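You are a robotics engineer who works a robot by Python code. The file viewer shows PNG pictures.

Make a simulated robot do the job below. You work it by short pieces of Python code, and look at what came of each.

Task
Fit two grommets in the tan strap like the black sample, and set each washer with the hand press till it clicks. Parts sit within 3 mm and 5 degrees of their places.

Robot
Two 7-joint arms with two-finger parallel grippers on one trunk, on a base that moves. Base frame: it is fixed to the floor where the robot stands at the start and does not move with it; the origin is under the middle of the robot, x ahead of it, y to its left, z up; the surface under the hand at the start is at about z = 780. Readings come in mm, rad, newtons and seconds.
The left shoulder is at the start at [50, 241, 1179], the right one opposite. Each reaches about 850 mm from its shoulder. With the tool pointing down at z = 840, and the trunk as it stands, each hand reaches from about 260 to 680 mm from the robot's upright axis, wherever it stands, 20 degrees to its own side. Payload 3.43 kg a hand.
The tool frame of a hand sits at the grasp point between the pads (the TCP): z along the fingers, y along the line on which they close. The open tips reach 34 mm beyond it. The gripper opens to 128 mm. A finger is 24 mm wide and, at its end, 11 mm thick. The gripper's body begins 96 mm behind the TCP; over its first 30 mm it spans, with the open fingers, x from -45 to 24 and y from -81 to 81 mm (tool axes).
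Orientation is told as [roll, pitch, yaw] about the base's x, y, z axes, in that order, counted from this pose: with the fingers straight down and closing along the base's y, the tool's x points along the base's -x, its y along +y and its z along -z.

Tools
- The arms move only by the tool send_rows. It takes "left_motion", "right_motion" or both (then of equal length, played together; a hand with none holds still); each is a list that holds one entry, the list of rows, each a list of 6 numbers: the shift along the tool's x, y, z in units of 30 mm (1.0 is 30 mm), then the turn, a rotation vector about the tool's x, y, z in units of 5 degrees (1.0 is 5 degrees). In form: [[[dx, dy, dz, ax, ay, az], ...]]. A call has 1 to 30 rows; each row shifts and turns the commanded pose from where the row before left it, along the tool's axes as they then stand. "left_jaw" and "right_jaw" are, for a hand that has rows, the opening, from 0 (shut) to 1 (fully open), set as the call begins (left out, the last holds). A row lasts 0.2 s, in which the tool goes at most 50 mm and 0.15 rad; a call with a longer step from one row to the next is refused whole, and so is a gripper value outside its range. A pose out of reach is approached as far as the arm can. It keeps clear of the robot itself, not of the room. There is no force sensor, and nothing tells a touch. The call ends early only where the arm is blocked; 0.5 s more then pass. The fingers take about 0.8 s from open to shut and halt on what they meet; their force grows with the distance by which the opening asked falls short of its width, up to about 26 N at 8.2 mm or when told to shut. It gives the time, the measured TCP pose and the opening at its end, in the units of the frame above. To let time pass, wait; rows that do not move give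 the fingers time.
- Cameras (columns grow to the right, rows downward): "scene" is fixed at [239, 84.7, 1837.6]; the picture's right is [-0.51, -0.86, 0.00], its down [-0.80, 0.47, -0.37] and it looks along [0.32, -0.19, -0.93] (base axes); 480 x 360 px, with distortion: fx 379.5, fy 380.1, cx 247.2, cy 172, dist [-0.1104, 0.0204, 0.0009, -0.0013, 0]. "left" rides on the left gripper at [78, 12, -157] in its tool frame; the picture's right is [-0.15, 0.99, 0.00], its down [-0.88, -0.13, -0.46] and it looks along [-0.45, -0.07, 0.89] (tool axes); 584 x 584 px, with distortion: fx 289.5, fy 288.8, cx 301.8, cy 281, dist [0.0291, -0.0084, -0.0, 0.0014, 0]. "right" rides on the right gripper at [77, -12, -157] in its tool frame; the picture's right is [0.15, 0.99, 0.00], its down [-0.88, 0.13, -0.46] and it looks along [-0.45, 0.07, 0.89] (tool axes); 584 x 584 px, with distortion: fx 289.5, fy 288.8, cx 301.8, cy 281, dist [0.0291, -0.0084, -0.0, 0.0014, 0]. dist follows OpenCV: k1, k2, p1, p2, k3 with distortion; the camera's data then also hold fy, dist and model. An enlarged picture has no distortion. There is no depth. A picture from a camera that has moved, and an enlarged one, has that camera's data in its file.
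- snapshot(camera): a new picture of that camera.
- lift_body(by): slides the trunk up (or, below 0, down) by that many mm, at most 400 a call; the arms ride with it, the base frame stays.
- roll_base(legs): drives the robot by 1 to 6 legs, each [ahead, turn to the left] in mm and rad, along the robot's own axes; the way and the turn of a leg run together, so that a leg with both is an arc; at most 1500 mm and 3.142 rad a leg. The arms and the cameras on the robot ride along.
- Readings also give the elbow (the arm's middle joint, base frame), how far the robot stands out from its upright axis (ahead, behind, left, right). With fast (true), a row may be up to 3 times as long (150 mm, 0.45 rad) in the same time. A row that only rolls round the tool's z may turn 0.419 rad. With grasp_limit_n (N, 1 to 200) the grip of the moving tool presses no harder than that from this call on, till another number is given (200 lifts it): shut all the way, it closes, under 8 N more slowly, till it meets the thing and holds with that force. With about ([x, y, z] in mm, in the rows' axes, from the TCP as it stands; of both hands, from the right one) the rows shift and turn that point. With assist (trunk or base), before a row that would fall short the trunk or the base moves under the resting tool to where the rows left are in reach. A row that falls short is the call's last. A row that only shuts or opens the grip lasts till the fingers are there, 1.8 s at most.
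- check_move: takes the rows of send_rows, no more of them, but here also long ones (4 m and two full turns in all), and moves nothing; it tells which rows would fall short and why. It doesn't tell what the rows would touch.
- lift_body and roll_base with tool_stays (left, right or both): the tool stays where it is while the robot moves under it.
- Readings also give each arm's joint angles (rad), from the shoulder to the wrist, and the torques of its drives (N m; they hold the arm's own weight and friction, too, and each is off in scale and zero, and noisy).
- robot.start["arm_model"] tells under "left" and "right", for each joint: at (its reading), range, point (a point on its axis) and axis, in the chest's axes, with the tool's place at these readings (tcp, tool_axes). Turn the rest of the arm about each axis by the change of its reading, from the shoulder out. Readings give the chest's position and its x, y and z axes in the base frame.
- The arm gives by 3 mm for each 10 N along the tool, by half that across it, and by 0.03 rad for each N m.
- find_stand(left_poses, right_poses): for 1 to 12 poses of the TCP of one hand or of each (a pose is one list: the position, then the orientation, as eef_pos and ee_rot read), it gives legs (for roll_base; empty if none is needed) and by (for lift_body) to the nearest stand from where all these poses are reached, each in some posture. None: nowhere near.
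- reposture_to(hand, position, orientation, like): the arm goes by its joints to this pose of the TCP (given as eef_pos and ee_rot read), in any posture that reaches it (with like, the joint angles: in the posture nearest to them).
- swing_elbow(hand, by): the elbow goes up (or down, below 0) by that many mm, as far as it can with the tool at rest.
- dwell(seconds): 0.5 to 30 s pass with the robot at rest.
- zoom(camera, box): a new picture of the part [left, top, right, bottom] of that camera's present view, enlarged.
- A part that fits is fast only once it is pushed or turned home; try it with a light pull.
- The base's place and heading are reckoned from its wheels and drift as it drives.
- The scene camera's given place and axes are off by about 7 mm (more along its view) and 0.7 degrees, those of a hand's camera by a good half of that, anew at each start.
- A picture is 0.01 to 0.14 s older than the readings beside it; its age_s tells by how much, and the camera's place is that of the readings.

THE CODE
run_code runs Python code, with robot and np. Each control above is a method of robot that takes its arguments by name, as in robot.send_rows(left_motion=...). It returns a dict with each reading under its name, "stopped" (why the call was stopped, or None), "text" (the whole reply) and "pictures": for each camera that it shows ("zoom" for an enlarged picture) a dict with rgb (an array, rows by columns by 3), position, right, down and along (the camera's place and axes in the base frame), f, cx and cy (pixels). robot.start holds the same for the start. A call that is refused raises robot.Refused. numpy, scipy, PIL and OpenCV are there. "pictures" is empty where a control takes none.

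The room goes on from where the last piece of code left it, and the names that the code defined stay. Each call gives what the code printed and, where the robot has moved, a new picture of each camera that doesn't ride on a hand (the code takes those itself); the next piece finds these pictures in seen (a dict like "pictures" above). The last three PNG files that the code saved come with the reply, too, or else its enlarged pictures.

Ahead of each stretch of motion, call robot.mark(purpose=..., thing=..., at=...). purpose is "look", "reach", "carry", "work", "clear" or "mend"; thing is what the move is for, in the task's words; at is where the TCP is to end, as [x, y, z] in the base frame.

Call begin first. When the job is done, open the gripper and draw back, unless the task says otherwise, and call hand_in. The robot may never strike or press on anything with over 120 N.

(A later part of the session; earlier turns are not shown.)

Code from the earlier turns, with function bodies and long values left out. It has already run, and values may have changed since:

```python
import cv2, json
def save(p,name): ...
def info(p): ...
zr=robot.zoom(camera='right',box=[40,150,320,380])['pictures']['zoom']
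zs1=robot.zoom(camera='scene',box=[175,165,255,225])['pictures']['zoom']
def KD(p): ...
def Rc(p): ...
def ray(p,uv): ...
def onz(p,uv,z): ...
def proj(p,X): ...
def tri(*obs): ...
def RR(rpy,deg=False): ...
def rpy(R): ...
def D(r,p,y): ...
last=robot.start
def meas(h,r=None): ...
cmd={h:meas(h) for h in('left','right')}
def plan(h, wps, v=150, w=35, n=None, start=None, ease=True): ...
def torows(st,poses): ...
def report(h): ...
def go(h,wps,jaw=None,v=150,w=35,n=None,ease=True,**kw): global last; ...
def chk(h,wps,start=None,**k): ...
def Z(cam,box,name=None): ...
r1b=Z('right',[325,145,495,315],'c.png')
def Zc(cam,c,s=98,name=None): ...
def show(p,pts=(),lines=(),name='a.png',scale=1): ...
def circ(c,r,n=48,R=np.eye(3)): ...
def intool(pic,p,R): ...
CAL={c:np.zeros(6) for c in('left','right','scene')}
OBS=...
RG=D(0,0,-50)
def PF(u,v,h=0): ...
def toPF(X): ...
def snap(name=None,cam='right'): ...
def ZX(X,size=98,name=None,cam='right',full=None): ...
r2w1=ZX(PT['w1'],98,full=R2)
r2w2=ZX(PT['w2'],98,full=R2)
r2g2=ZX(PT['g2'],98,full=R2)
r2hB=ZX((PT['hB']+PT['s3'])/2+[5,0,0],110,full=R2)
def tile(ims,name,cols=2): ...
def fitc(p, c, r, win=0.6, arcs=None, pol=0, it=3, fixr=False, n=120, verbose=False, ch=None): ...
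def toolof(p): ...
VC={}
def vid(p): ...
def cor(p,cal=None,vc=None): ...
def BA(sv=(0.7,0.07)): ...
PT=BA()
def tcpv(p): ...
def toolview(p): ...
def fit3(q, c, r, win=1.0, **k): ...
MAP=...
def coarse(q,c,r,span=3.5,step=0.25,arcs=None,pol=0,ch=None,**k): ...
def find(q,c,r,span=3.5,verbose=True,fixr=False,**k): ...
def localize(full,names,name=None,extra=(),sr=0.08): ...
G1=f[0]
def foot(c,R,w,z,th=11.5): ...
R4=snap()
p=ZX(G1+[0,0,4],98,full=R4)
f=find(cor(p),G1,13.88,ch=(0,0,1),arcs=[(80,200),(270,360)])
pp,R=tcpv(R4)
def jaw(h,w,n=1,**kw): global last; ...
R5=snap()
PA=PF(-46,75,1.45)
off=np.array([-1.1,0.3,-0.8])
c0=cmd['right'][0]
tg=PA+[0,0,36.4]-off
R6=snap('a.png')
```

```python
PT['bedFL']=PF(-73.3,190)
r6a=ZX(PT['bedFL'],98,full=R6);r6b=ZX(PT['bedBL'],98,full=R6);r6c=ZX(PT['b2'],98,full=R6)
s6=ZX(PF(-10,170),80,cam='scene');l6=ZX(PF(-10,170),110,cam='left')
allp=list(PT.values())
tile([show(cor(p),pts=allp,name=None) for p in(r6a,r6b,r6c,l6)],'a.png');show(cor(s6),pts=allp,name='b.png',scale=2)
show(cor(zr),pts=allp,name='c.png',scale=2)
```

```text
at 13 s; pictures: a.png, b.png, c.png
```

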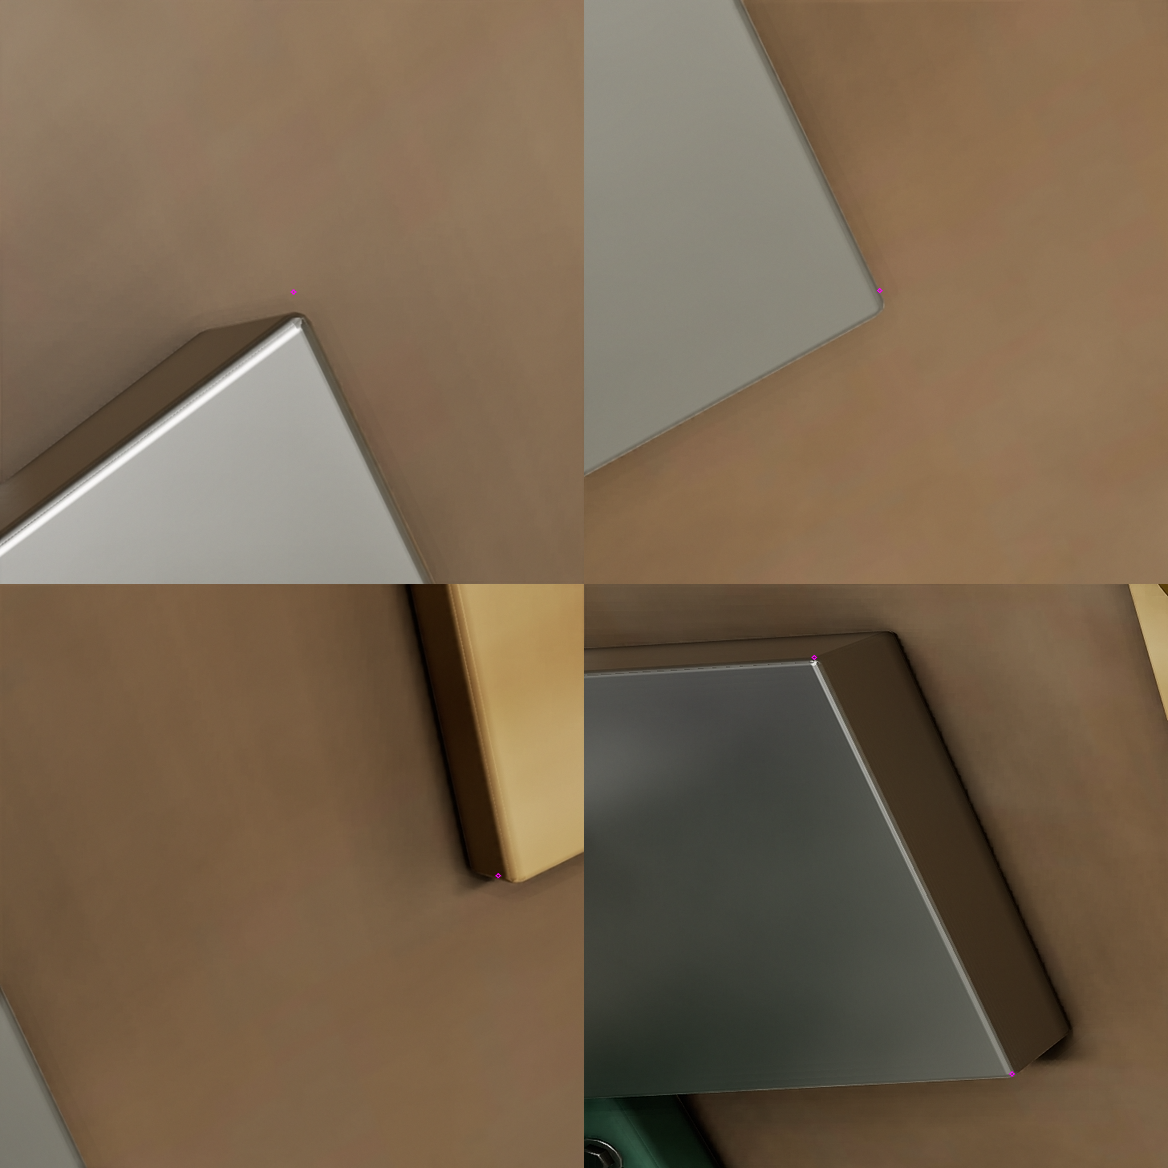

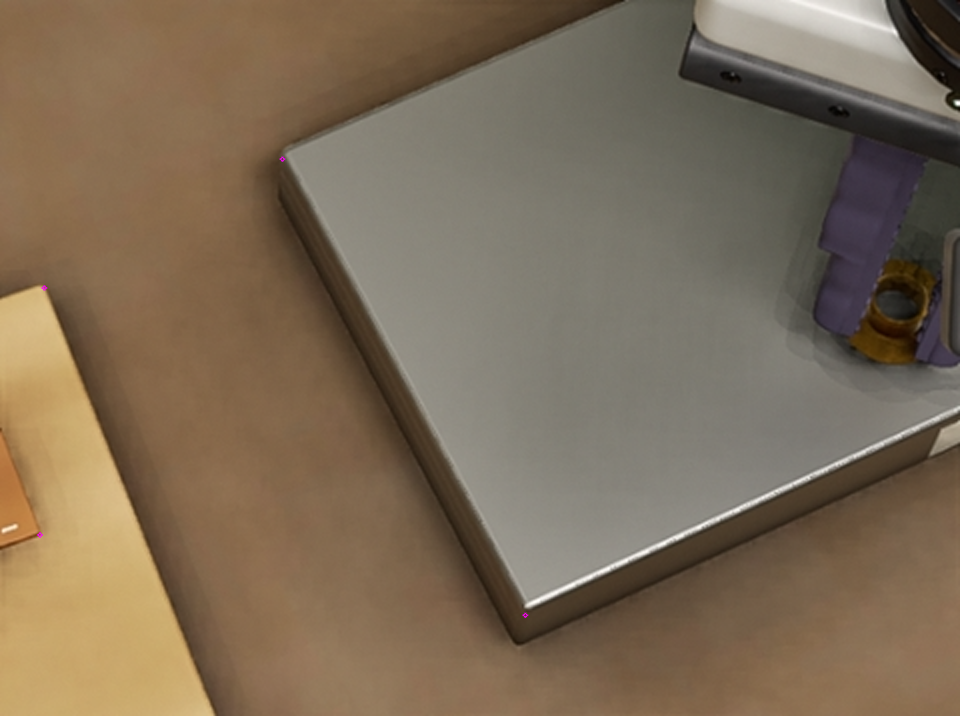

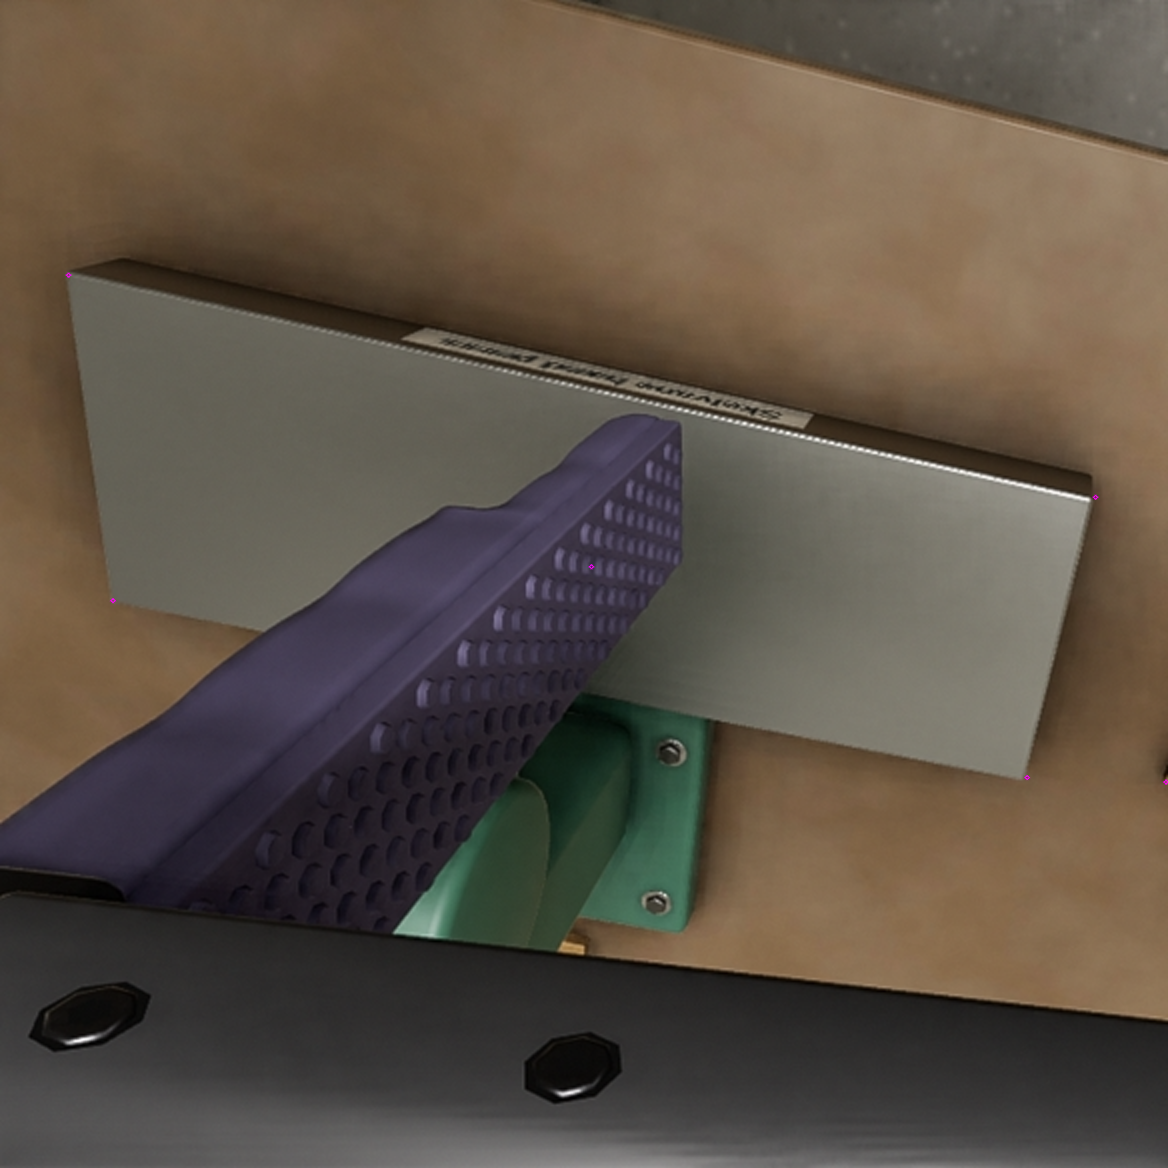

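```python
OBS['bedFL']=[(r6a,(299,322)),(l6,(230,79)),(s6,(263.3,303.3)),(zr,(545,249))]
OBS['bedBL']=[(r6b,(296,308)),(l6,(428,490)),(s6,(142.8,76.8)),(zr,(513,388))]
OBS['b2'].append((r6c,(517,297)))
VC0=dict(VC);CAL0={k:v.copy() for k,v in CAL.items()};PT0=dict(PT)
PT=BA()
for k,v in PT.items():print(k,v,v-PT0[k])
print('tcp by picture',tcpv(R6)[0],'reading',meas('right')[0],'cmd',cmd['right'][0])
```

```text
rms 0.5826570302459537 {'left': array([-0.067,  1.913, -3.941, -0.241,  0.062, -0.251]), 'right': array([ 1.499, -0.467,  4.972,  0.141,  0.119,  0.061]), 'scene': array([ 0.44 , -0.092, -1.058, -0.133, -0.08 , -0.35 ])} 0.9789964968897326
left [ 420.8  219.3 1217.5] [-0.017 -0.024  0.073 -0.008 -0.013 -0.014]
left [ 420.9  219.3 1217.5] [ 0.047  0.015  0.131  0.004 -0.     0.031]
right [ 305.  -116.6 1036.8] [ 0.118  0.04   0.633 -0.002 -0.014  0.006]
right [ 325.  -194.  1266.5] [ 0.098  0.938  0.306  0.056 -0.006 -0.001]
right [ 446.8 -229.2 1015.6] [-0.415 -0.037 -0.58  -0.012  0.026  0.01 ]
right [ 467.3   11.  1013.6] [ 0.124 -0.862 -0.763 -0.001  0.013 -0.014]
b1 [431.75  -77.855 788.435] [0.475 0.089 1.293]
b2 [ 626.445 -110.852  788.465] [0.039 0.204 1.308]
b3 [468.036 136.959 788.453] [ 0.244 -0.366  1.299]
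b4 [662.14  104.171 788.461] [-0.228 -0.328  1.298]
s1 [565.601 -75.472 801.531] [0.169 0.037 1.06 ]
s2 [608.463 -83.059 801.573] [0.134 0.065 1.063]
s3 [594.095  90.618 801.529] [-0.055 -0.313  1.059]
s4 [636.466  83.311 801.563] [-0.1   -0.245  1.062]
hA [593.136 -45.36  801.552] [ 0.094 -0.023  1.061]
hB [609.464  52.877 801.55 ] [-0.033 -0.195  1.06 ]
w1 [480.252 -56.697 803.82 ] [ 0.328 -0.071  0.796]
w2 [488.275  -7.563 803.833] [ 0.287 -0.143  0.794]
g1 [529.027 -42.582 797.73 ] [ 0.24  -0.065  0.921]
g2 [521.676  57.9   797.722] [ 0.165 -0.261  0.918]
ring [ 545.379 -359.85   810.163] [0.919 0.097 0.33 ]
bedBL [ 619.431 -176.777  810.146] [ 0.906 -1.39   0.315]
bedFR [ 457.364 -540.069  810.159] [0.803 0.469 0.327]
bedBR [ 588.136 -551.426  810.16 ] [0.766 0.412 0.327]
bedFL [ 488.377 -166.305  810.171] [ 1.913 -1.574  0.337]
tcp by picture [ 505.568 -280.126  858.082] reading [ 504.3 -282.4  858.5] cmd [ 505.655 -281.834  860.484]
at 13 s; pictures: none, as the robot has not moved
```

```python
C=PT['ring'].copy()
go('right',[(cmd['right'][0]+[0,-1,-11.8],RG)],v=20,n=4)
R7=snap();r7=ZX(tcpv(R7)[0]-[0,0,34],98,'a.png',full=R7)
r7a=ZX(PT['bedFL'],98,full=R7);r7b=ZX(PT['bedBL'],98,full=R7)
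def match(p_ref,uv_ref,p_new,X,half=40,search=40):
    # transfer a feature at X by plane homography + correlation
    qr,qn=cor(p_ref),cor(p_new);X=onz(qr,uv_ref,X[2]);S=X+np.array([[-8,-8,0],[8,-8,0],[8,8,0],[-8,8,0.]])
    H=cv2.getPerspectiveTransform(proj(qr,S).astype(np.float32),proj(qn,S).astype(np.float32))
    im=np.asarray(p_new['rgb']).astype(np.uint8);W=cv2.warpPerspective(np.asarray(p_ref['rgb']).astype(np.uint8),H,im.shape[1::-1])
    u=proj(qn,X)[0];x,y=np.round(u).astype(int)
    T=W[y-half:y+half+1,x-half:x+half+1];A=im[y-half-search:y+half+search+1,x-half-search:x+half+search+1]
    M=cv2.matchTemplate(A,T,cv2.TM_CCOEFF_NORMED);j,i=np.unravel_index(M.argmax(),M.shape)
    sp=lambda a,b,c:0.5*(a-c)/(a-2*b+c)
    d=np.array([i-search+sp(*M[j,i-1:i+2]),j-search+sp(*M[j-1:j+2,i])]);print('match',M.max(),d);return u+d
ex=[(r7a,match(r6a,(299,322),r7a,PT['bedFL']),PT['bedFL']),(r7b,match(r6b,(296,308),r7b,PT['bedBL']),PT['bedBL'])]
localize(R7,[],extra=ex)
```

```text
right t 14.5 pos [ 505.  -282.8  847.2] rpy [ -0.115   0.    -49.847] err [-0.655  0.034 -1.484] [-0.074  0.088  0.153] grip 13.9 stopped None
   q [1.314, 0.843, -1.489, 1.543, -1.738, 1.456, -1.571] tau [11.56, 1.61, 6.63, 0.67, 0.05, 0.07, -0.05] elbow [262.7, -460.3, 1122.0] chest [-0.4, 0.3, 1175.7]
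match 0.99588966 [-10.204  -1.662]
match 0.9847273 [-6.871  3.874]
view corr [ 0.995  0.96  -1.096  0.005 -0.013  0.062] res mm [-0.02   0.025  0.027 -0.027]
tcp by picture [ 505.467 -280.489  847.251] reading [ 505.  -282.8  847.2] cmd [ 505.655 -282.834  848.684]
at 15 s; pictures: scene, a.png
```

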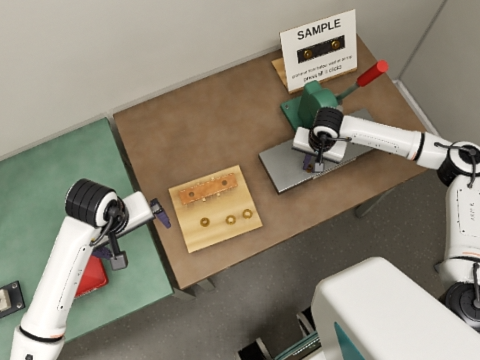

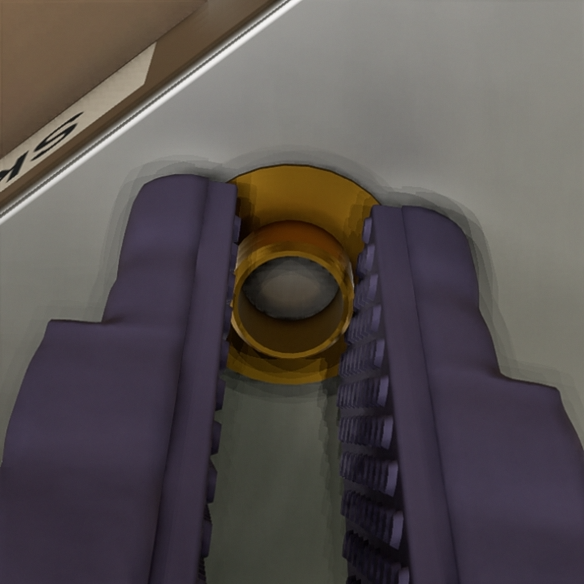

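```python
robot.mark(purpose='clear',thing='first grommet',at=[505,-280,847])
jaw('right',32)
R8=snap();print(vid(R8),vid(R7))
def bedloc(full,extra=(),names=(),**k):
    a=ZX(PT['bedFL'],98,full=full);b=ZX(PT['bedBL'],98,full=full);VC.pop(vid(full),None) if vid(full)!=vid(R6) else None
    ex=[(a,match(r6a,(299,322),a,PT['bedFL']),PT['bedFL']),(b,match(r6b,(296,308),b,PT['bedBL']),PT['bedBL'])]
    localize(full,names,extra=ex+list(extra),**k)
bedloc(R8)
p=ZX([505,-280,815],98,full=R8);f=find(cor(p),[505,-280,811.5],13.88,ch=(0,0,1));show(cor(p),lines=[circ(*f)],name='a.png')
GA=f[0];print(toPF(GA));pp,R=tcpv(R8);print(R.T@(GA-pp))
```

```text
right t 15.3 pos [ 505.  -282.3  848.2] rpy [ -0.115   0.    -49.847] err [-0.655  0.534 -0.484] [-0.074  0.088  0.153] grip 31.7 stopped None
   q [1.314, 0.841, -1.489, 1.541, -1.738, 1.456, -1.571] tau [11.6, 2.38, 6.88, 1.14, 0.05, 0.13, -0.05] elbow [264.4, -458.4, 1122.1] chest [-0.4, 0.3, 1175.7]
('right', np.float64(446.3), np.float64(-230.2), np.float64(1004.7)) ('right', np.float64(445.2), np.float64(-230.4), np.float64(1005.2))
match 0.9964004 [-11.277   5.23 ]
match 0.9880391 [-10.01    5.898]
view corr [ 0.468  1.105 -0.532  0.006 -0.017  0.091] res mm [-0.03   0.023  0.036 -0.026]
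tcp by picture [ 505.848 -279.964  847.184] reading [ 505.  -282.3  848.2] cmd [ 505.655 -282.834  848.684]
  c [ 505.064 -278.705  811.5  ] r 13.765 inl 119 / 120
[-46.625  77.692   1.337]
[ 1.47   0.183 35.684]
at 15 s; pictures: scene, a.png
```

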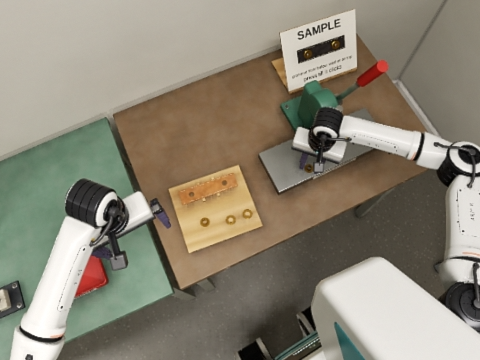

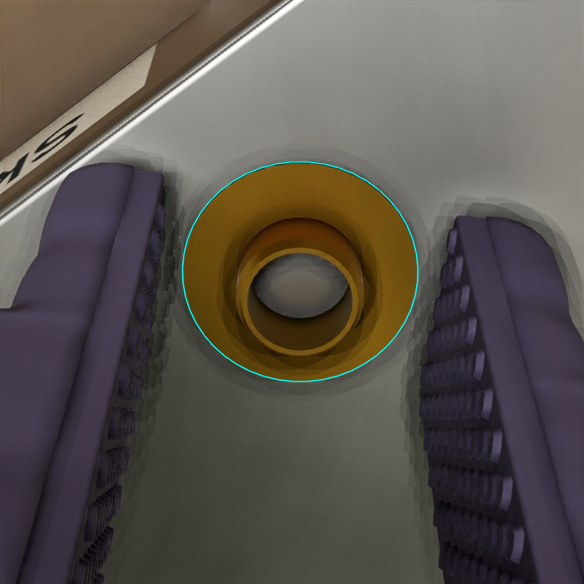

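```python
for n,p,z in(('w1',r2w1,802.33),('w2',r2w2,802.33),('g2',r2g2,789.6),('hB',r2hB,801.55)):
    c,r,k=MAP[n];c=np.array([c[0],c[1],z]);c2,r2=find(cor(p),c,r,**k);MAP[n]=(c2,r,k)
def go2(wr,wl,jr=None,v=150,w=35,n=None,**kw):
    global last
    rr,pr=plan('right',wr,v,w,n);rl,pl=plan('left',wl,n=len(rr))
    a=dict(right_motion=[rr],left_motion=[rl])
    if jr is not None:a['right_jaw']=jr/128
    last=robot.send_rows(**a,**kw);cmd['right']=pr[-1];cmd['left']=pl[-1];report('right');report('left')
    if last['stopped']:print(last['text'])
G2=MAP['g2'][0];off=np.array([-1.0,0.2,-0.2]);c0=cmd['right'][0];tg=G2+[0,0,36]-off
wr=[(c0+[0,1,22],RG),(np.array([512,-130,885]),RG),(tg+[0,-8,34],RG),(tg+[0,0,18],RG)]
chk('right',wr+[(tg,RG)])
robot.mark(purpose='reach',thing='second grommet',at=list(G2+[0,0,36]))
go2(wr,[((480,290,1110),cmd['left'][1])],v=130)
R9=snap('a.png');localize(R9,['w1','w2','hB'])
p=ZX(G2+[0,0,4],98,full=R9);f=find(cor(p),G2,13.88,ch=(0,0,1));show(cor(p),lines=[circ(*f)],name='b.png')
```

```text
c [480.063 -56.479 802.33 ] r 7.492 inl 100 / 120
  c [488.285  -7.554 802.33 ] r 7.497 inl 121 / 120
  c [521.469  57.669 789.6  ] r 13.838 inl 113 / 120
  c [609.394  52.767 801.55 ] r 7.725 inl 112 / 120
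every row is in reach
right t 19.0 pos [522.3  57.8 842.8] rpy [ -0.115   0.    -49.847] err [-0.169  0.331 -1.   ] [-0.074  0.088  0.153] grip 31.7 stopped None
   q [1.342, -0.115, -1.532, 0.895, -1.789, 1.478, -1.257] tau [13.05, -1.39, 4.88, 0.91, 0.03, 0.08, -0.11] elbow [348.3, -183.9, 1114.2] chest [-0.4, 1.6, 1180.0]
left t 19.0 pos [ 480.1  289.1 1110.4] rpy [-0.057  0.     0.057] err [ 0.1 -0.9  0.4] [0. 0. 0.] grip 128.1 stopped None
   q [1.908, 0.866, -1.522, 1.55, -1.351, 1.876, -2.416] tau [15.81, -1.95, 5.57, -1.0, 0.17, 0.0, -0.06] elbow [253.8, 465.2, 1253.0] chest [-0.4, 1.6, 1180.0]
w1  c [480.61 -53.4  802.33] r 7.194 inl 46 / 120
w2  c [489.068  -5.88  802.33 ] r 7.504 inl 83 / 120
hB  c [608.984  50.787 801.55 ] r 7.606 inl 49 / 120
view corr [-2.181  1.147  4.826 -0.062  0.262  0.787] res mm [-0.135  0.011  0.076  0.161  0.032 -0.395]
tcp by picture [521.163  60.157 847.96 ] reading [522.3  57.8 842.8] cmd [522.469  57.469 843.8  ]
  c [521.156  59.566 789.6  ] r 14.041 inl 97 / 120
at 19 s; pictures: scene, a.png, b.png
```

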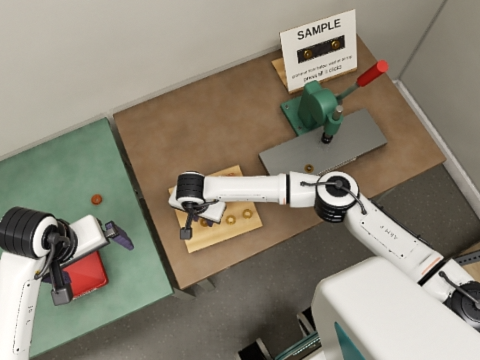

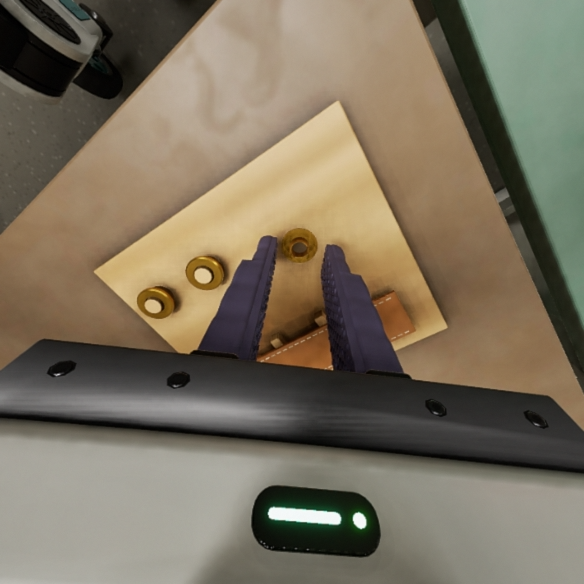

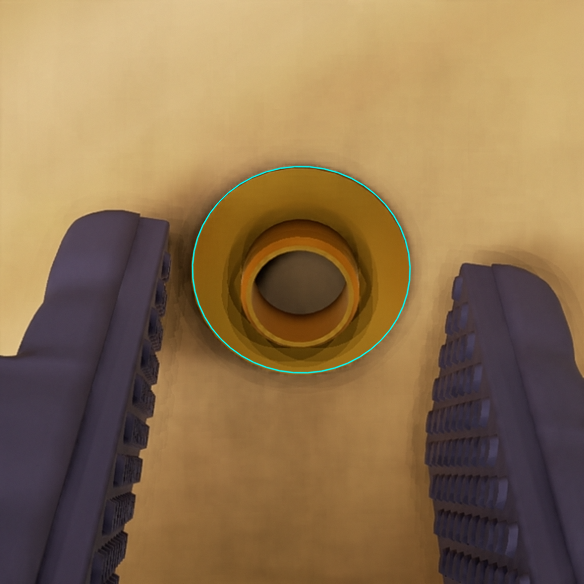

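```python
VC.pop(vid(R9),None)
zb={n:ZX(PT[n],98,full=R9) for n in('b1','b3','b4','s4')}
tile([show(cor(p),pts=list(PT.values()),name=None) for p in zb.values()],'a.png')
q=cor(p);c=fit3(q,coarse(q,G2,13.85,ch=(0,0,1)),13.82,0.5,ch=(0,0,1));pp,R=tcpv(R9);print(c,R.T@(c-pp),pp)
```

```text
[521.948  59.089 791.265] [ 1.356 -0.654 52.086] [523.37   58.374 843.349]
at 19 s; pictures: a.png
```

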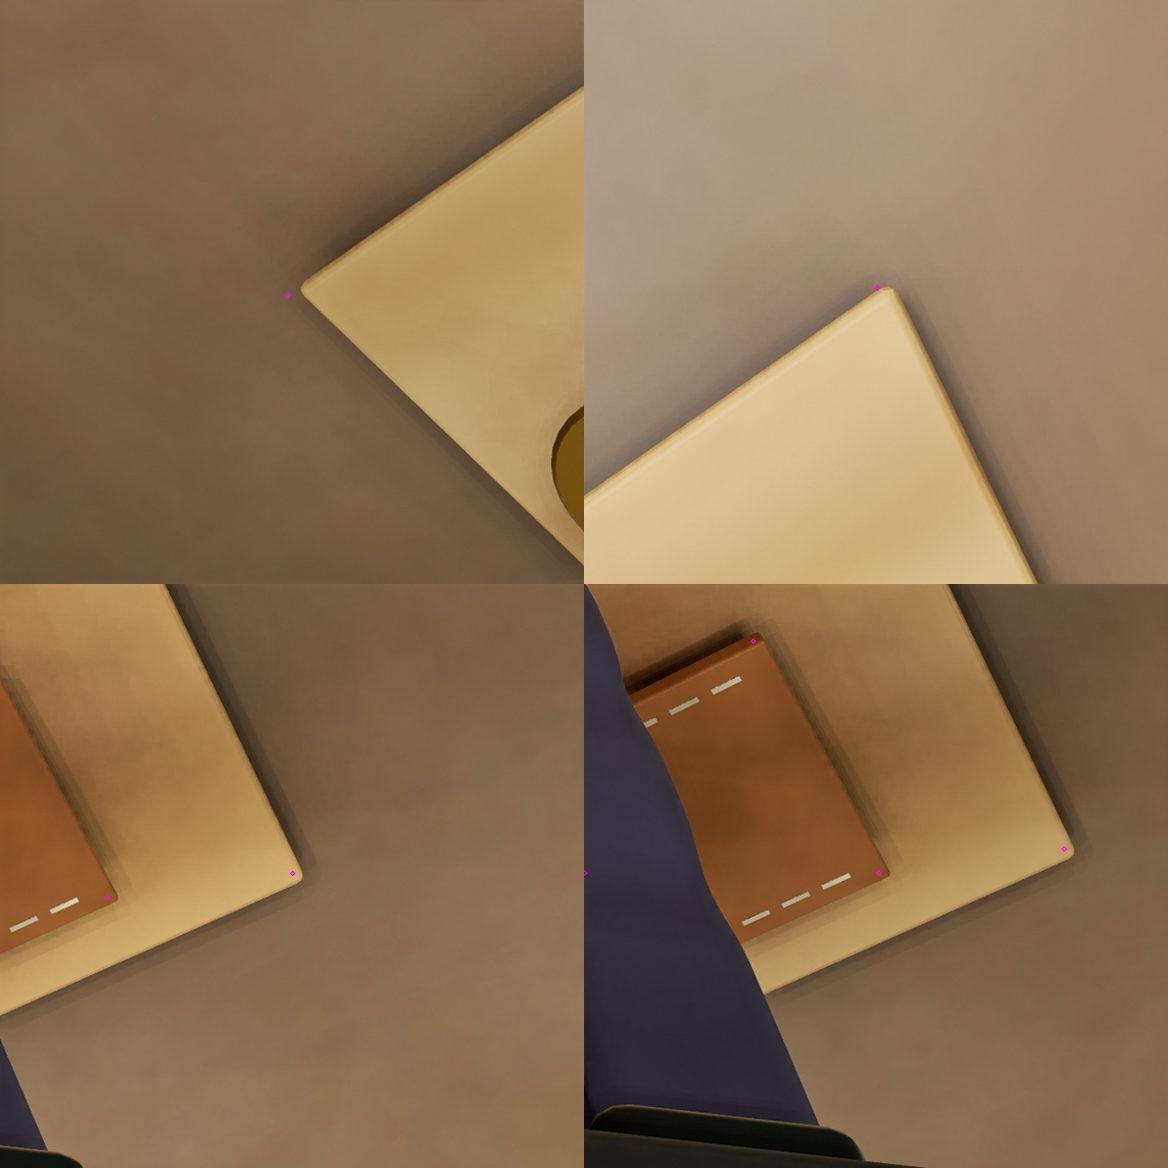

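```python
ex=[(zb['b1'],np.array((303,289)),PT['b1']),(zb['b3'],np.array((305,289)),PT['b3']),(zb['b4'],np.array((301,295)),PT['b4']),(zb['s4'],np.array((305,291)),PT['s4']),(zb['s4'],np.array((180,57)),PT['s3'])]
localize(R9,['g2'],extra=ex)
f=find(cor(p),G2,13.88,ch=(0,0,1));pp,R=tcpv(R9);d=f[0]+[0,0,36]-pp;print('move',d)
assert abs(d[2]+18)<2.5 and np.linalg.norm(d[:2])<3
go('right',[(cmd['right'][0]+d,RG)],v=30,n=4)
R10=snap();p=ZX(G2+[0,0,4],98,full=R10);f=find(cor(p),G2,13.85,ch=(0,0,1));show(cor(p),lines=[circ(*f)],name='a.png')
pp,R=tcpv(R10);print(R.T@(f[0]-pp))
```

```text
g2  c [522.383  58.688 789.6  ] r 13.933 inl 114 / 120
view corr [ 0.414 -0.776  0.716 -0.076  0.381  0.074] res mm [-0.015 -0.107 -0.025  0.11   0.229  0.021  0.224 -0.392 -0.134  0.016 -0.179  0.088]
tcp by picture [522.803  57.464 843.745] reading [522.3  57.8 842.8] cmd [522.469  57.469 843.8  ]
  c [521.586  57.6   789.6  ] r 13.960 inl 108 / 120
move [ -1.217   0.136 -18.145]
right t 20.2 pos [520.7  57.3 824.2] rpy [ -0.115   0.    -49.847] err [-0.552 -0.305 -1.455] [-0.074  0.088  0.153] grip 31.7 stopped None
   q [1.312, -0.124, -1.55, 0.869, -1.803, 1.447, -1.267] tau [13.56, -1.53, 4.88, 1.49, 0.02, 0.06, -0.02] elbow [342.1, -181.9, 1103.6] chest [-0.5, 1.6, 1179.8]
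  c [521.432  58.475 789.6  ] r 13.751 inl 95 / 120
[-0.258  0.075 35.085]
at 20 s; pictures: scene, a.png
```

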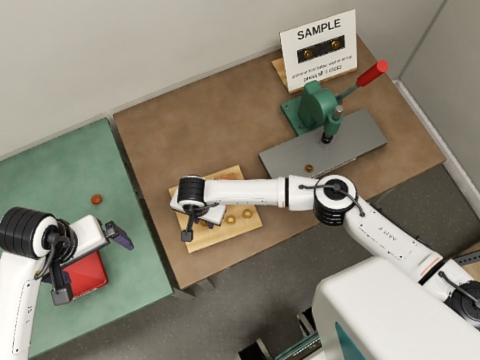

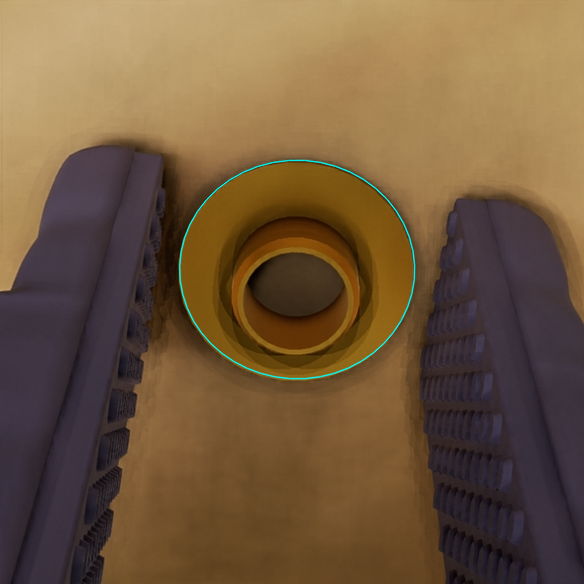

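```python
jaw('right',0,grasp_limit_n=14)
R11=snap();r11=ZX(G2+[0,0,4],98,'a.png',full=R11)
ims=[]
for nm,p in(('r1b',r1b),('zs1',zs1)):
    q=cor(p);hh=[find(q,PT[n],7.73,span=1.5,pol=1) for n in('hA','hB')];print(nm,np.linalg.norm(hh[0][0]-hh[1][0]));ims.append(show(q,lines=[circ(*h) for h in hh],name=None))
tile(ims,'b.png')
```

```text
right t 21.7 pos [520.6  57.4 824.6] rpy [ -0.115   0.    -49.847] err [-0.652 -0.205 -1.055] [-0.074  0.088  0.153] grip 13.9 stopped None
   q [1.312, -0.124, -1.55, 0.871, -1.803, 1.447, -1.267] tau [13.96, -1.31, 4.89, 1.13, 0.06, 0.12, -0.06] elbow [342.1, -181.9, 1103.6] chest [-0.5, 1.6, 1179.8]
  c [592.947 -45.472 801.552] r 7.666 inl 95 / 120
  c [609.782  52.858 801.55 ] r 7.637 inl 74 / 120
r1b 99.7610207642913
  c [593.368 -45.163 801.552] r 7.780 inl 90 / 120
  c [609.887  53.269 801.55 ] r 7.813 inl 90 / 120
zs1 99.80897608150245
at 22 s; pictures: scene, a.png, b.png
```

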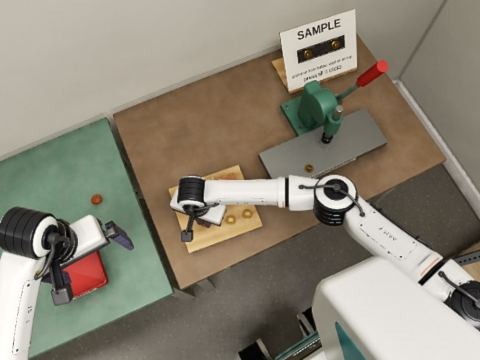

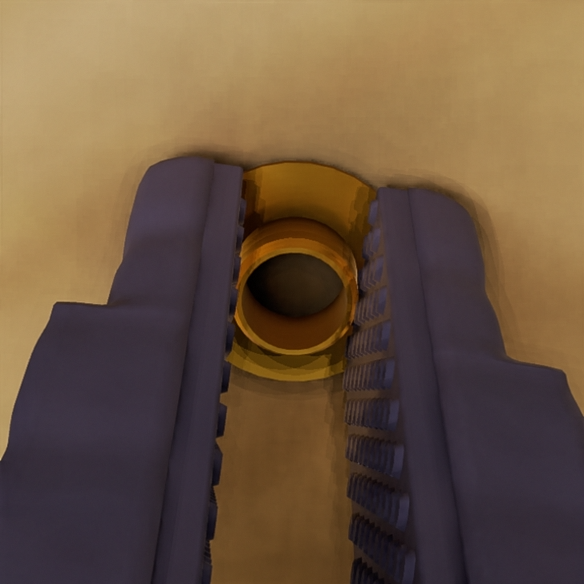

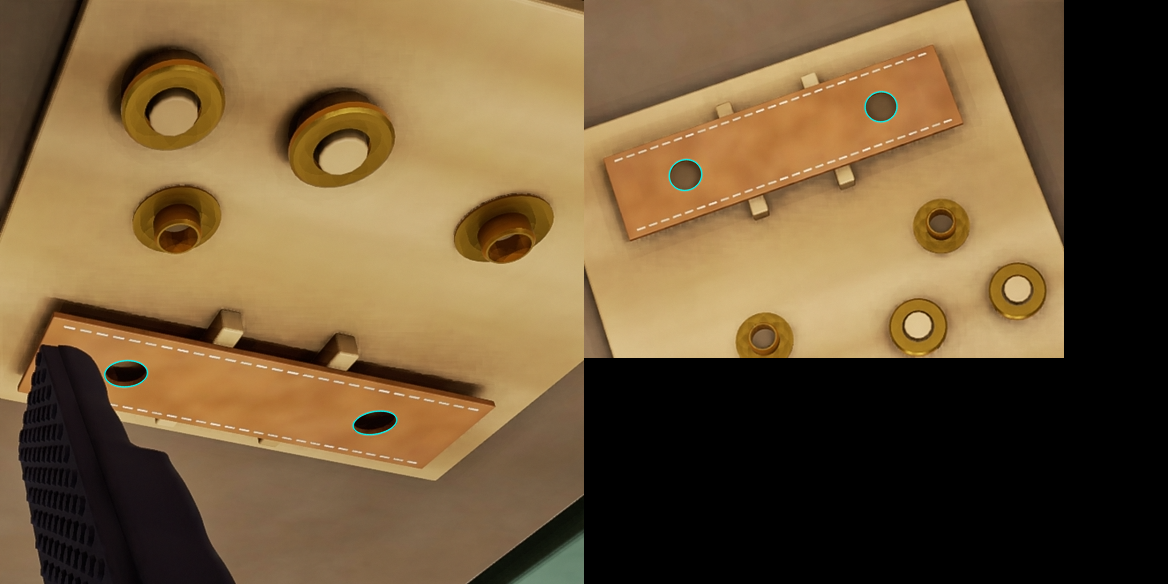

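```python
SD=np.array([np.sin(np.radians(9.6)),np.cos(np.radians(9.6)),0])
GBt=GA+99.8*SD
tv=toolview(r11)
def inhand(p,c,r,**k):
    # fit a circle lying across the tool axis; uses a frame with z flipped up
    F=np.diag([-1.,1,-1]);q=intool(toolview(p),np.zeros(3),F);cc,rr=find(q,F@np.array(c,float),r,**k);return F@cc,rr,q
ih,rr,q=inhand(r11,[0,0,36.2],13.82,span=2,ch=(0,0,1),arcs=[(155,205),(340,375)],fixr=True);print(ih)
off=np.array([-0.2,1.8,-1.2]);c0=cmd['right'][0];tg=GBt-RG@ih-off
robot.mark(purpose='carry',thing='second grommet',at=list(GBt-RG@ih))
go('right',[(c0+[0,-3,32],RG),(np.array([522,-70,878]),RG),(tg+[0,5,22],RG),(tg+[0,0,4],RG)],v=115)
R12=snap('a.png')
```

```text
c [  0.772  -0.059 -36.2  ] r 13.820 inl 30 / 29
[-0.772 -0.059 36.2  ]
right t 24.7 pos [ 521.3 -180.3  849.9] rpy [ -0.115   0.    -49.847] err [-0.156  1.173 -3.   ] [-0.074  0.088  0.153] grip 13.8 stopped None
   q [1.337, 0.581, -1.511, 1.443, -1.756, 1.477, -1.408] tau [13.24, 0.47, 6.65, 1.3, 0.11, 0.12, -0.07] elbow [313.3, -395.4, 1115.8] chest [-0.5, 1.5, 1179.8]
at 25 s; pictures: scene, a.png
```

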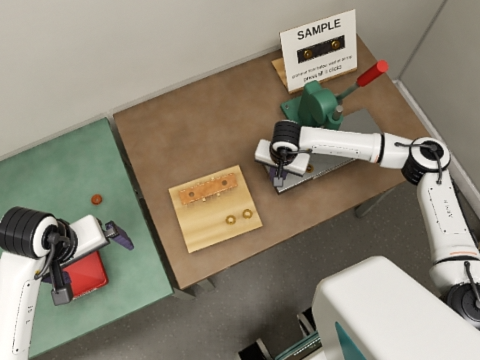

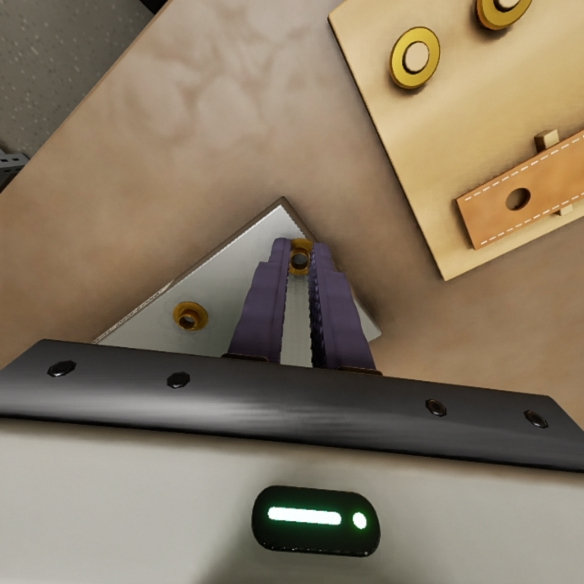

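```python
MAP['GA']=(GA,13.82,dict(ch=(0,0,1)));MAP['hA']=(np.array([593.1,-45.4,801.55]),7.73,dict(pol=1));MAP.pop('g2',None)
bedloc(R12,names=['GA','w1','hA'],name='a.png')
r12=ZX(tcpv(R12)[0]-[0,0,34],98,'b.png',full=R12)
ih,rr,q=inhand(r12,[0,0,36.2],13.82,span=2,ch=(0,0,1),arcs=[(155,205),(340,375)],fixr=True)
pp,R=tcpv(R12);now=pp+R@ih;print('held',now,'target',GBt,'dist',np.linalg.norm((now-GA)[:2]))
```

```text
match 0.92409056 [ 2.132 -8.885]
match 0.84496766 [ 6.16  -1.666]
GA  c [ 504.332 -278.852  811.5  ] r 13.945 inl 90 / 120
w1  c [479.617 -56.709 802.33 ] r 7.486 inl 116 / 120
hA  c [592.478 -45.31  801.55 ] r 7.728 inl 113 / 120
view corr [ 1.31  -1.155  0.713  0.245  0.27   0.004] res mm [ 0.558  0.033  0.218 -0.12  -0.021  0.019 -0.27   0.42  -0.778 -0.06 ]
tcp by picture [ 522.28  -179.526  851.13 ] reading [ 521.3 -180.3  849.9] cmd [ 521.456 -181.473  852.9  ]
  c [  0.777   0.008 -36.2  ] r 13.820 inl 27 / 29
held [ 522.621 -179.963  814.926] target [ 521.708 -180.302  811.5  ] dist 100.29043791960892
at 25 s; pictures: a.png, b.png
```

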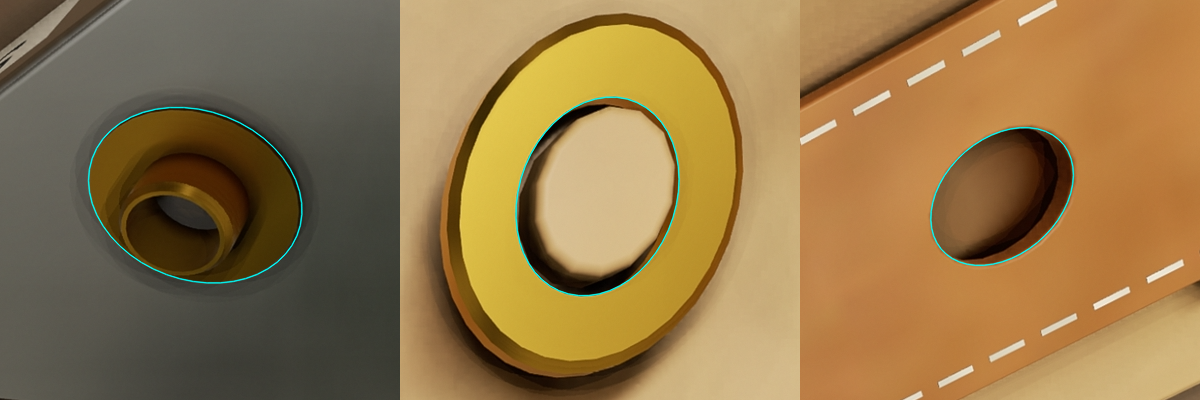

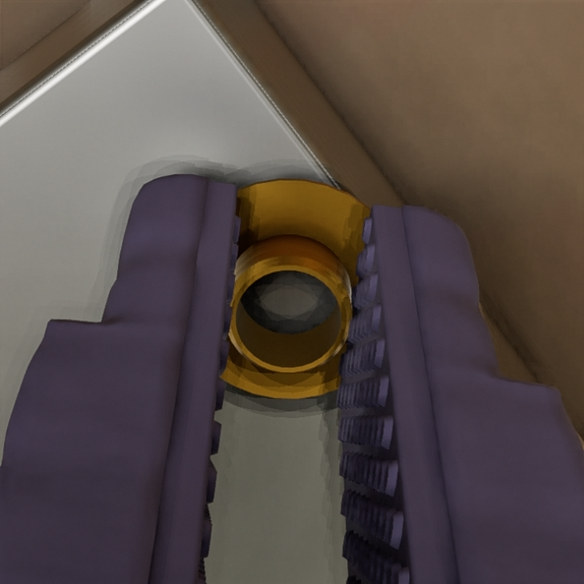

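```python
go('right',[(cmd['right'][0]+[-0.5,-0.4,-3.7],RG)],n=3)
R13=snap();r13=ZX(tcpv(R13)[0]-[0,0,34],98,full=R13);r13a=ZX(GA,98,full=R13)
ih,rr,q=inhand(r13,[-0.8,0,36.2],13.82,span=2,ch=(0,0,1),arcs=[(155,205),(340,375)],fixr=True)
pp,R=tcpv(R13);now=pp+R@ih;qa=cor(r13a)
# far rim of the flange (its top edge) and the barrel's top face
fa=find(qa,[GA[0],GA[1],now[2]],13.82,ch=(0,0,1),arcs=[(-30,20),(60,250)],fixr=True)
ta=find(qa,[GA[0],GA[1],now[2]+8.2],5.85,pol=1,span=2.5)
print('held',now,'dist flange',np.linalg.norm((now-fa[0])[:2]),'barrel',np.linalg.norm((now-ta[0])[:2]))
tile([show(qa,lines=[circ(*fa),circ(*ta)],name=None),r13],'a.png')
```

```text
right t 25.6 pos [ 520.4 -181.9  847.3] rpy [  0.      0.    -49.847] err [-0.556 -0.027 -1.9  ] [0.    0.    0.153] grip 13.8 stopped None
   q [1.332, 0.59, -1.515, 1.454, -1.759, 1.471, -1.405] tau [12.87, 1.27, 6.55, 1.31, 0.06, 0.08, -0.04] elbow [311.1, -396.8, 1120.9] chest [-0.5, 1.6, 1179.8]
  c [  0.8    -0.066 -36.2  ] r 13.820 inl 29 / 29
  c [ 503.985 -279.649  811.335] r 13.820 inl 63 / 81
  c [ 503.962 -279.997  819.535] r 5.938 inl 121 / 120
held [ 519.868 -182.497  811.335] dist flange 98.44223879650478 barrel 98.78900151980115
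at 26 s; pictures: scene, a.png
```

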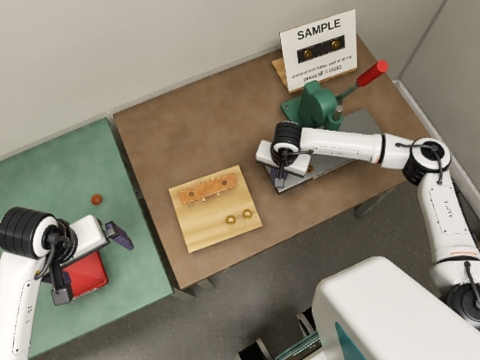

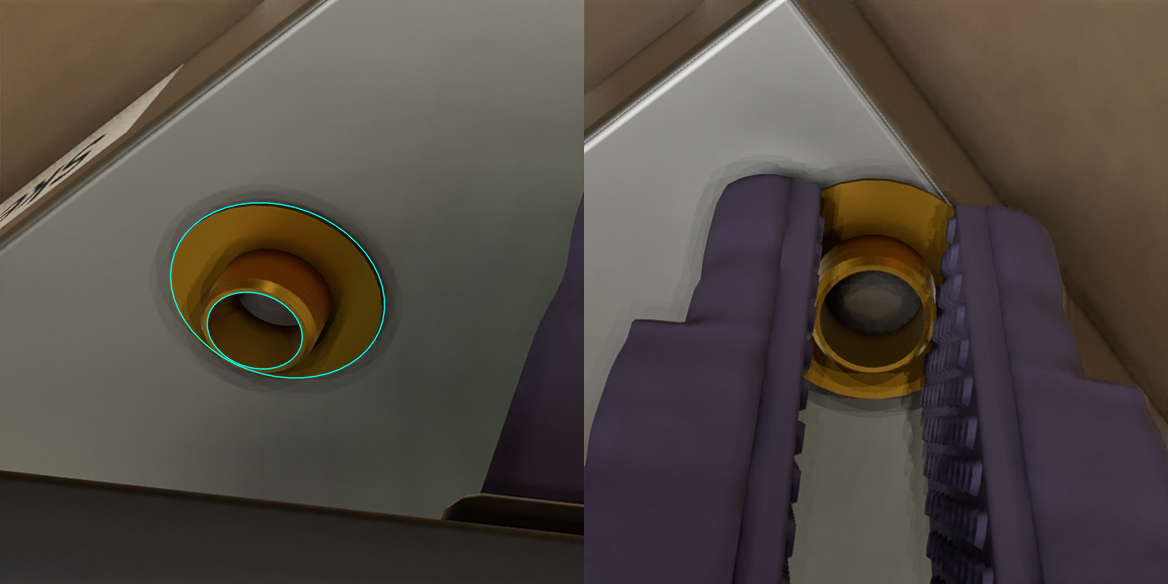

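```python
it,rt,q=inhand(r13,[-0.8,0,28.0],5.9,span=1.5,pol=1)
nt=pp+R@it;print('held top',nt,rt,'dist tops',np.linalg.norm((nt-ta[0])[:2]),ta[1])
bedloc(R13,names=['GA','w1','hA'])
pp2,R2_=tcpv(R13);print('held by map',pp2+R2_@ih,np.linalg.norm((pp2+R2_@ih-GA)[:2]))
s13=ZX((GA+GBt)/2,80,cam='scene');show(cor(s13),lines=[circ(GA,13.8),circ(GBt,13.8)],name='a.png',scale=2)
l13=ZX((GA+GBt)/2,98,cam='left');show(cor(l13),lines=[circ(GA,13.8),circ(GBt,13.8)],name='b.png')
```

```text
c [  0.964  -0.128 -28.   ] r 5.985 inl 111 / 120
held top [ 519.92  -182.664  819.535] 5.985001025716217 dist tops 98.63194360294158 5.9378820595985315
match 0.9243418 [-6.102 -4.296]
match 0.8512557 [-2.311  1.323]
GA  c [ 503.944 -279.725  811.5  ] r 13.904 inl 95 / 120
w1  c [479.572 -57.724 802.33 ] r 7.482 inl 114 / 120
hA  c [592.353 -46.496 801.55 ] r 7.709 inl 106 / 120
view corr [ 1.489 -0.119  0.921  0.231  0.29   0.064] res mm [ 0.631  0.05   0.139 -0.095 -0.009  0.    -0.203  0.398 -0.694 -0.069]
tcp by picture [ 520.123 -181.272  847.955] reading [ 520.4 -181.9  847.3] cmd [ 520.956 -181.873  849.2  ]
held by map [ 520.434 -181.771  811.751] 98.14421032223171
at 26 s; pictures: a.png, b.png
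```

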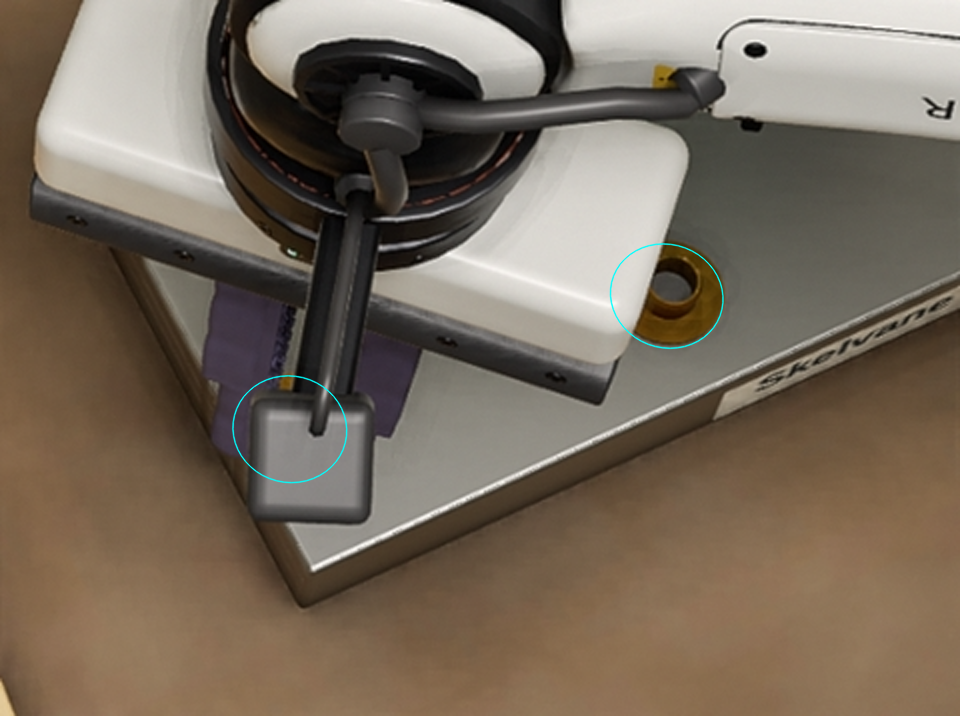

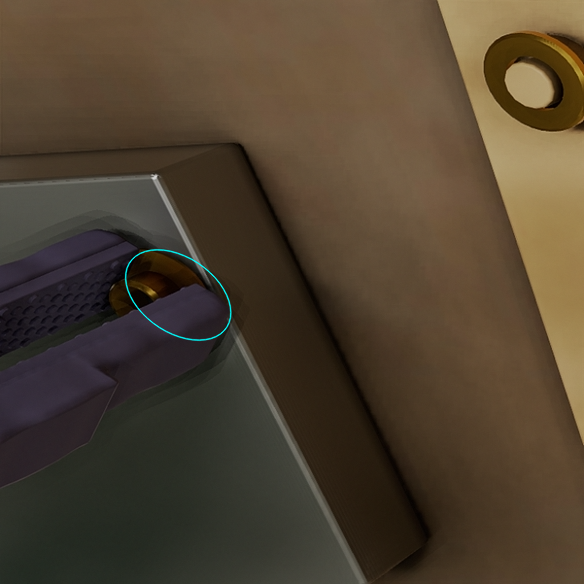

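```python
def spacing(name='a.png'):
    F=snap();a=ZX(tcpv(F)[0]-[0,0,34],98,full=F);b=ZX(GA,98,full=F);pp,R=tcpv(F)
    it,rt,q=inhand(a,[-0.8,0,28.0],5.95,span=1.5,pol=1);nt=pp+R@it
    ta=find(cor(b),[GA[0],GA[1],nt[2]],5.95,pol=1,span=3)
    d=nt-ta[0];print('spacing',np.linalg.norm(d),'dir',np.degrees(np.arctan2(d[0],d[1])))
    tile([show(cor(b),lines=[circ(*ta)],name=None),show(cor(a),lines=[circ(nt,rt)],name=None)],name);return F
go('right',[(cmd['right'][0]+1.2*SD,RG)],n=2)
R14=spacing()
```

```text
right t 26.1 pos [ 519.4 -180.6  847.8] rpy [ -0.115   0.    -49.733] err [-1.757  0.09  -1.4  ] [-0.074  0.088  0.267] grip 13.8 stopped None
   q [1.332, 0.586, -1.515, 1.449, -1.759, 1.471, -1.407] tau [13.51, 0.58, 6.72, 1.01, 0.1, 0.18, -0.05] elbow [308.8, -394.7, 1116.6] chest [-0.5, 1.6, 1179.8]
  c [  0.964  -0.129 -28.   ] r 5.983 inl 112 / 120
  c [ 503.769 -278.902  819.531] r 5.939 inl 121 / 120
spacing 99.68998307500101 dir 9.363684326502185
at 26 s; pictures: scene, a.png
```

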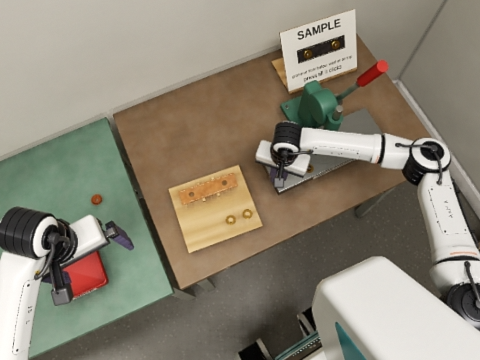

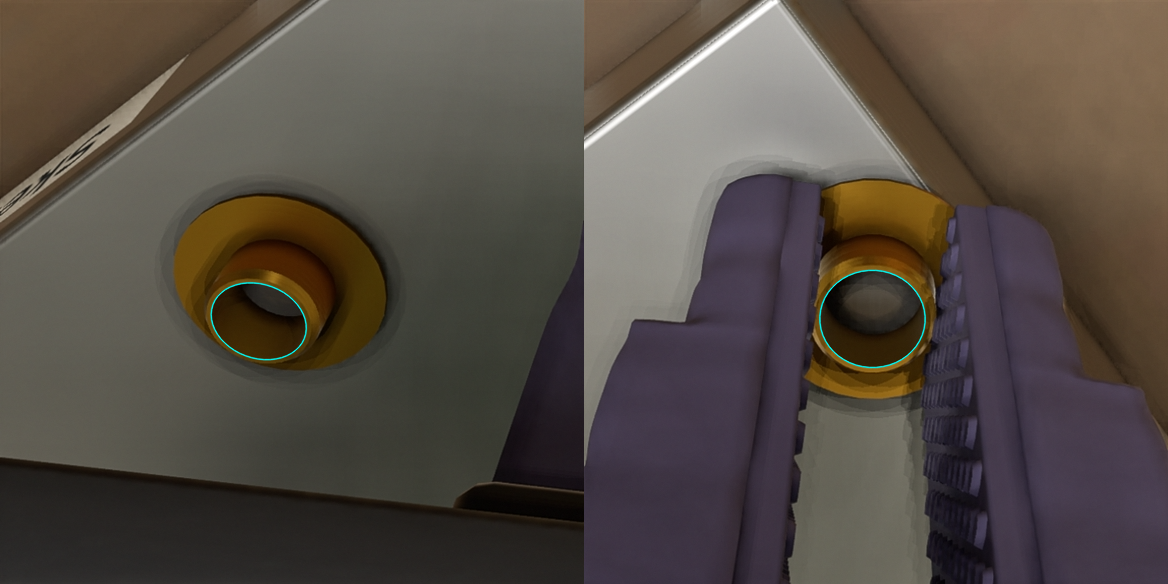

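```python
robot.mark(purpose='clear',thing='second grommet',at=[521,-180,848])
jaw('right',34)
R15=spacing()
for tr in (0,):
    RS=D(0,0,-99.6);c0=cmd['right'][0]
    chk('right',[(c0+[0,0,25],RG),((601,4,890),RS)],v=100)
    chk('right',[(c0+[0,0,25],RG),((601,4,860),RS)],v=100)
    chk('right',[(c0+[0,0,25],RG),((601,4,890),RS),((513,-229,910),RS)],v=100)
```

```text
right t 26.9 pos [ 519.5 -180.6  847.8] rpy [ -0.115   0.    -49.847] err [-1.657  0.09  -1.4  ] [-0.074  0.088  0.153] grip 33.5 stopped None
   q [1.332, 0.586, -1.515, 1.449, -1.759, 1.471, -1.407] tau [13.2, 0.72, 6.54, 1.2, 0.09, 0.15, -0.08] elbow [308.8, -394.7, 1116.6] chest [-0.5, 1.6, 1179.8]
  c [  0.579  -0.191 -28.   ] r 5.954 inl 121 / 120
  c [ 503.811 -278.829  819.549] r 5.941 inl 121 / 120
spacing 99.88821473007363 dir 9.216003422902444
every row is in reach
every row is in reach
every row is in reach
at 27 s; pictures: scene, a.png
```

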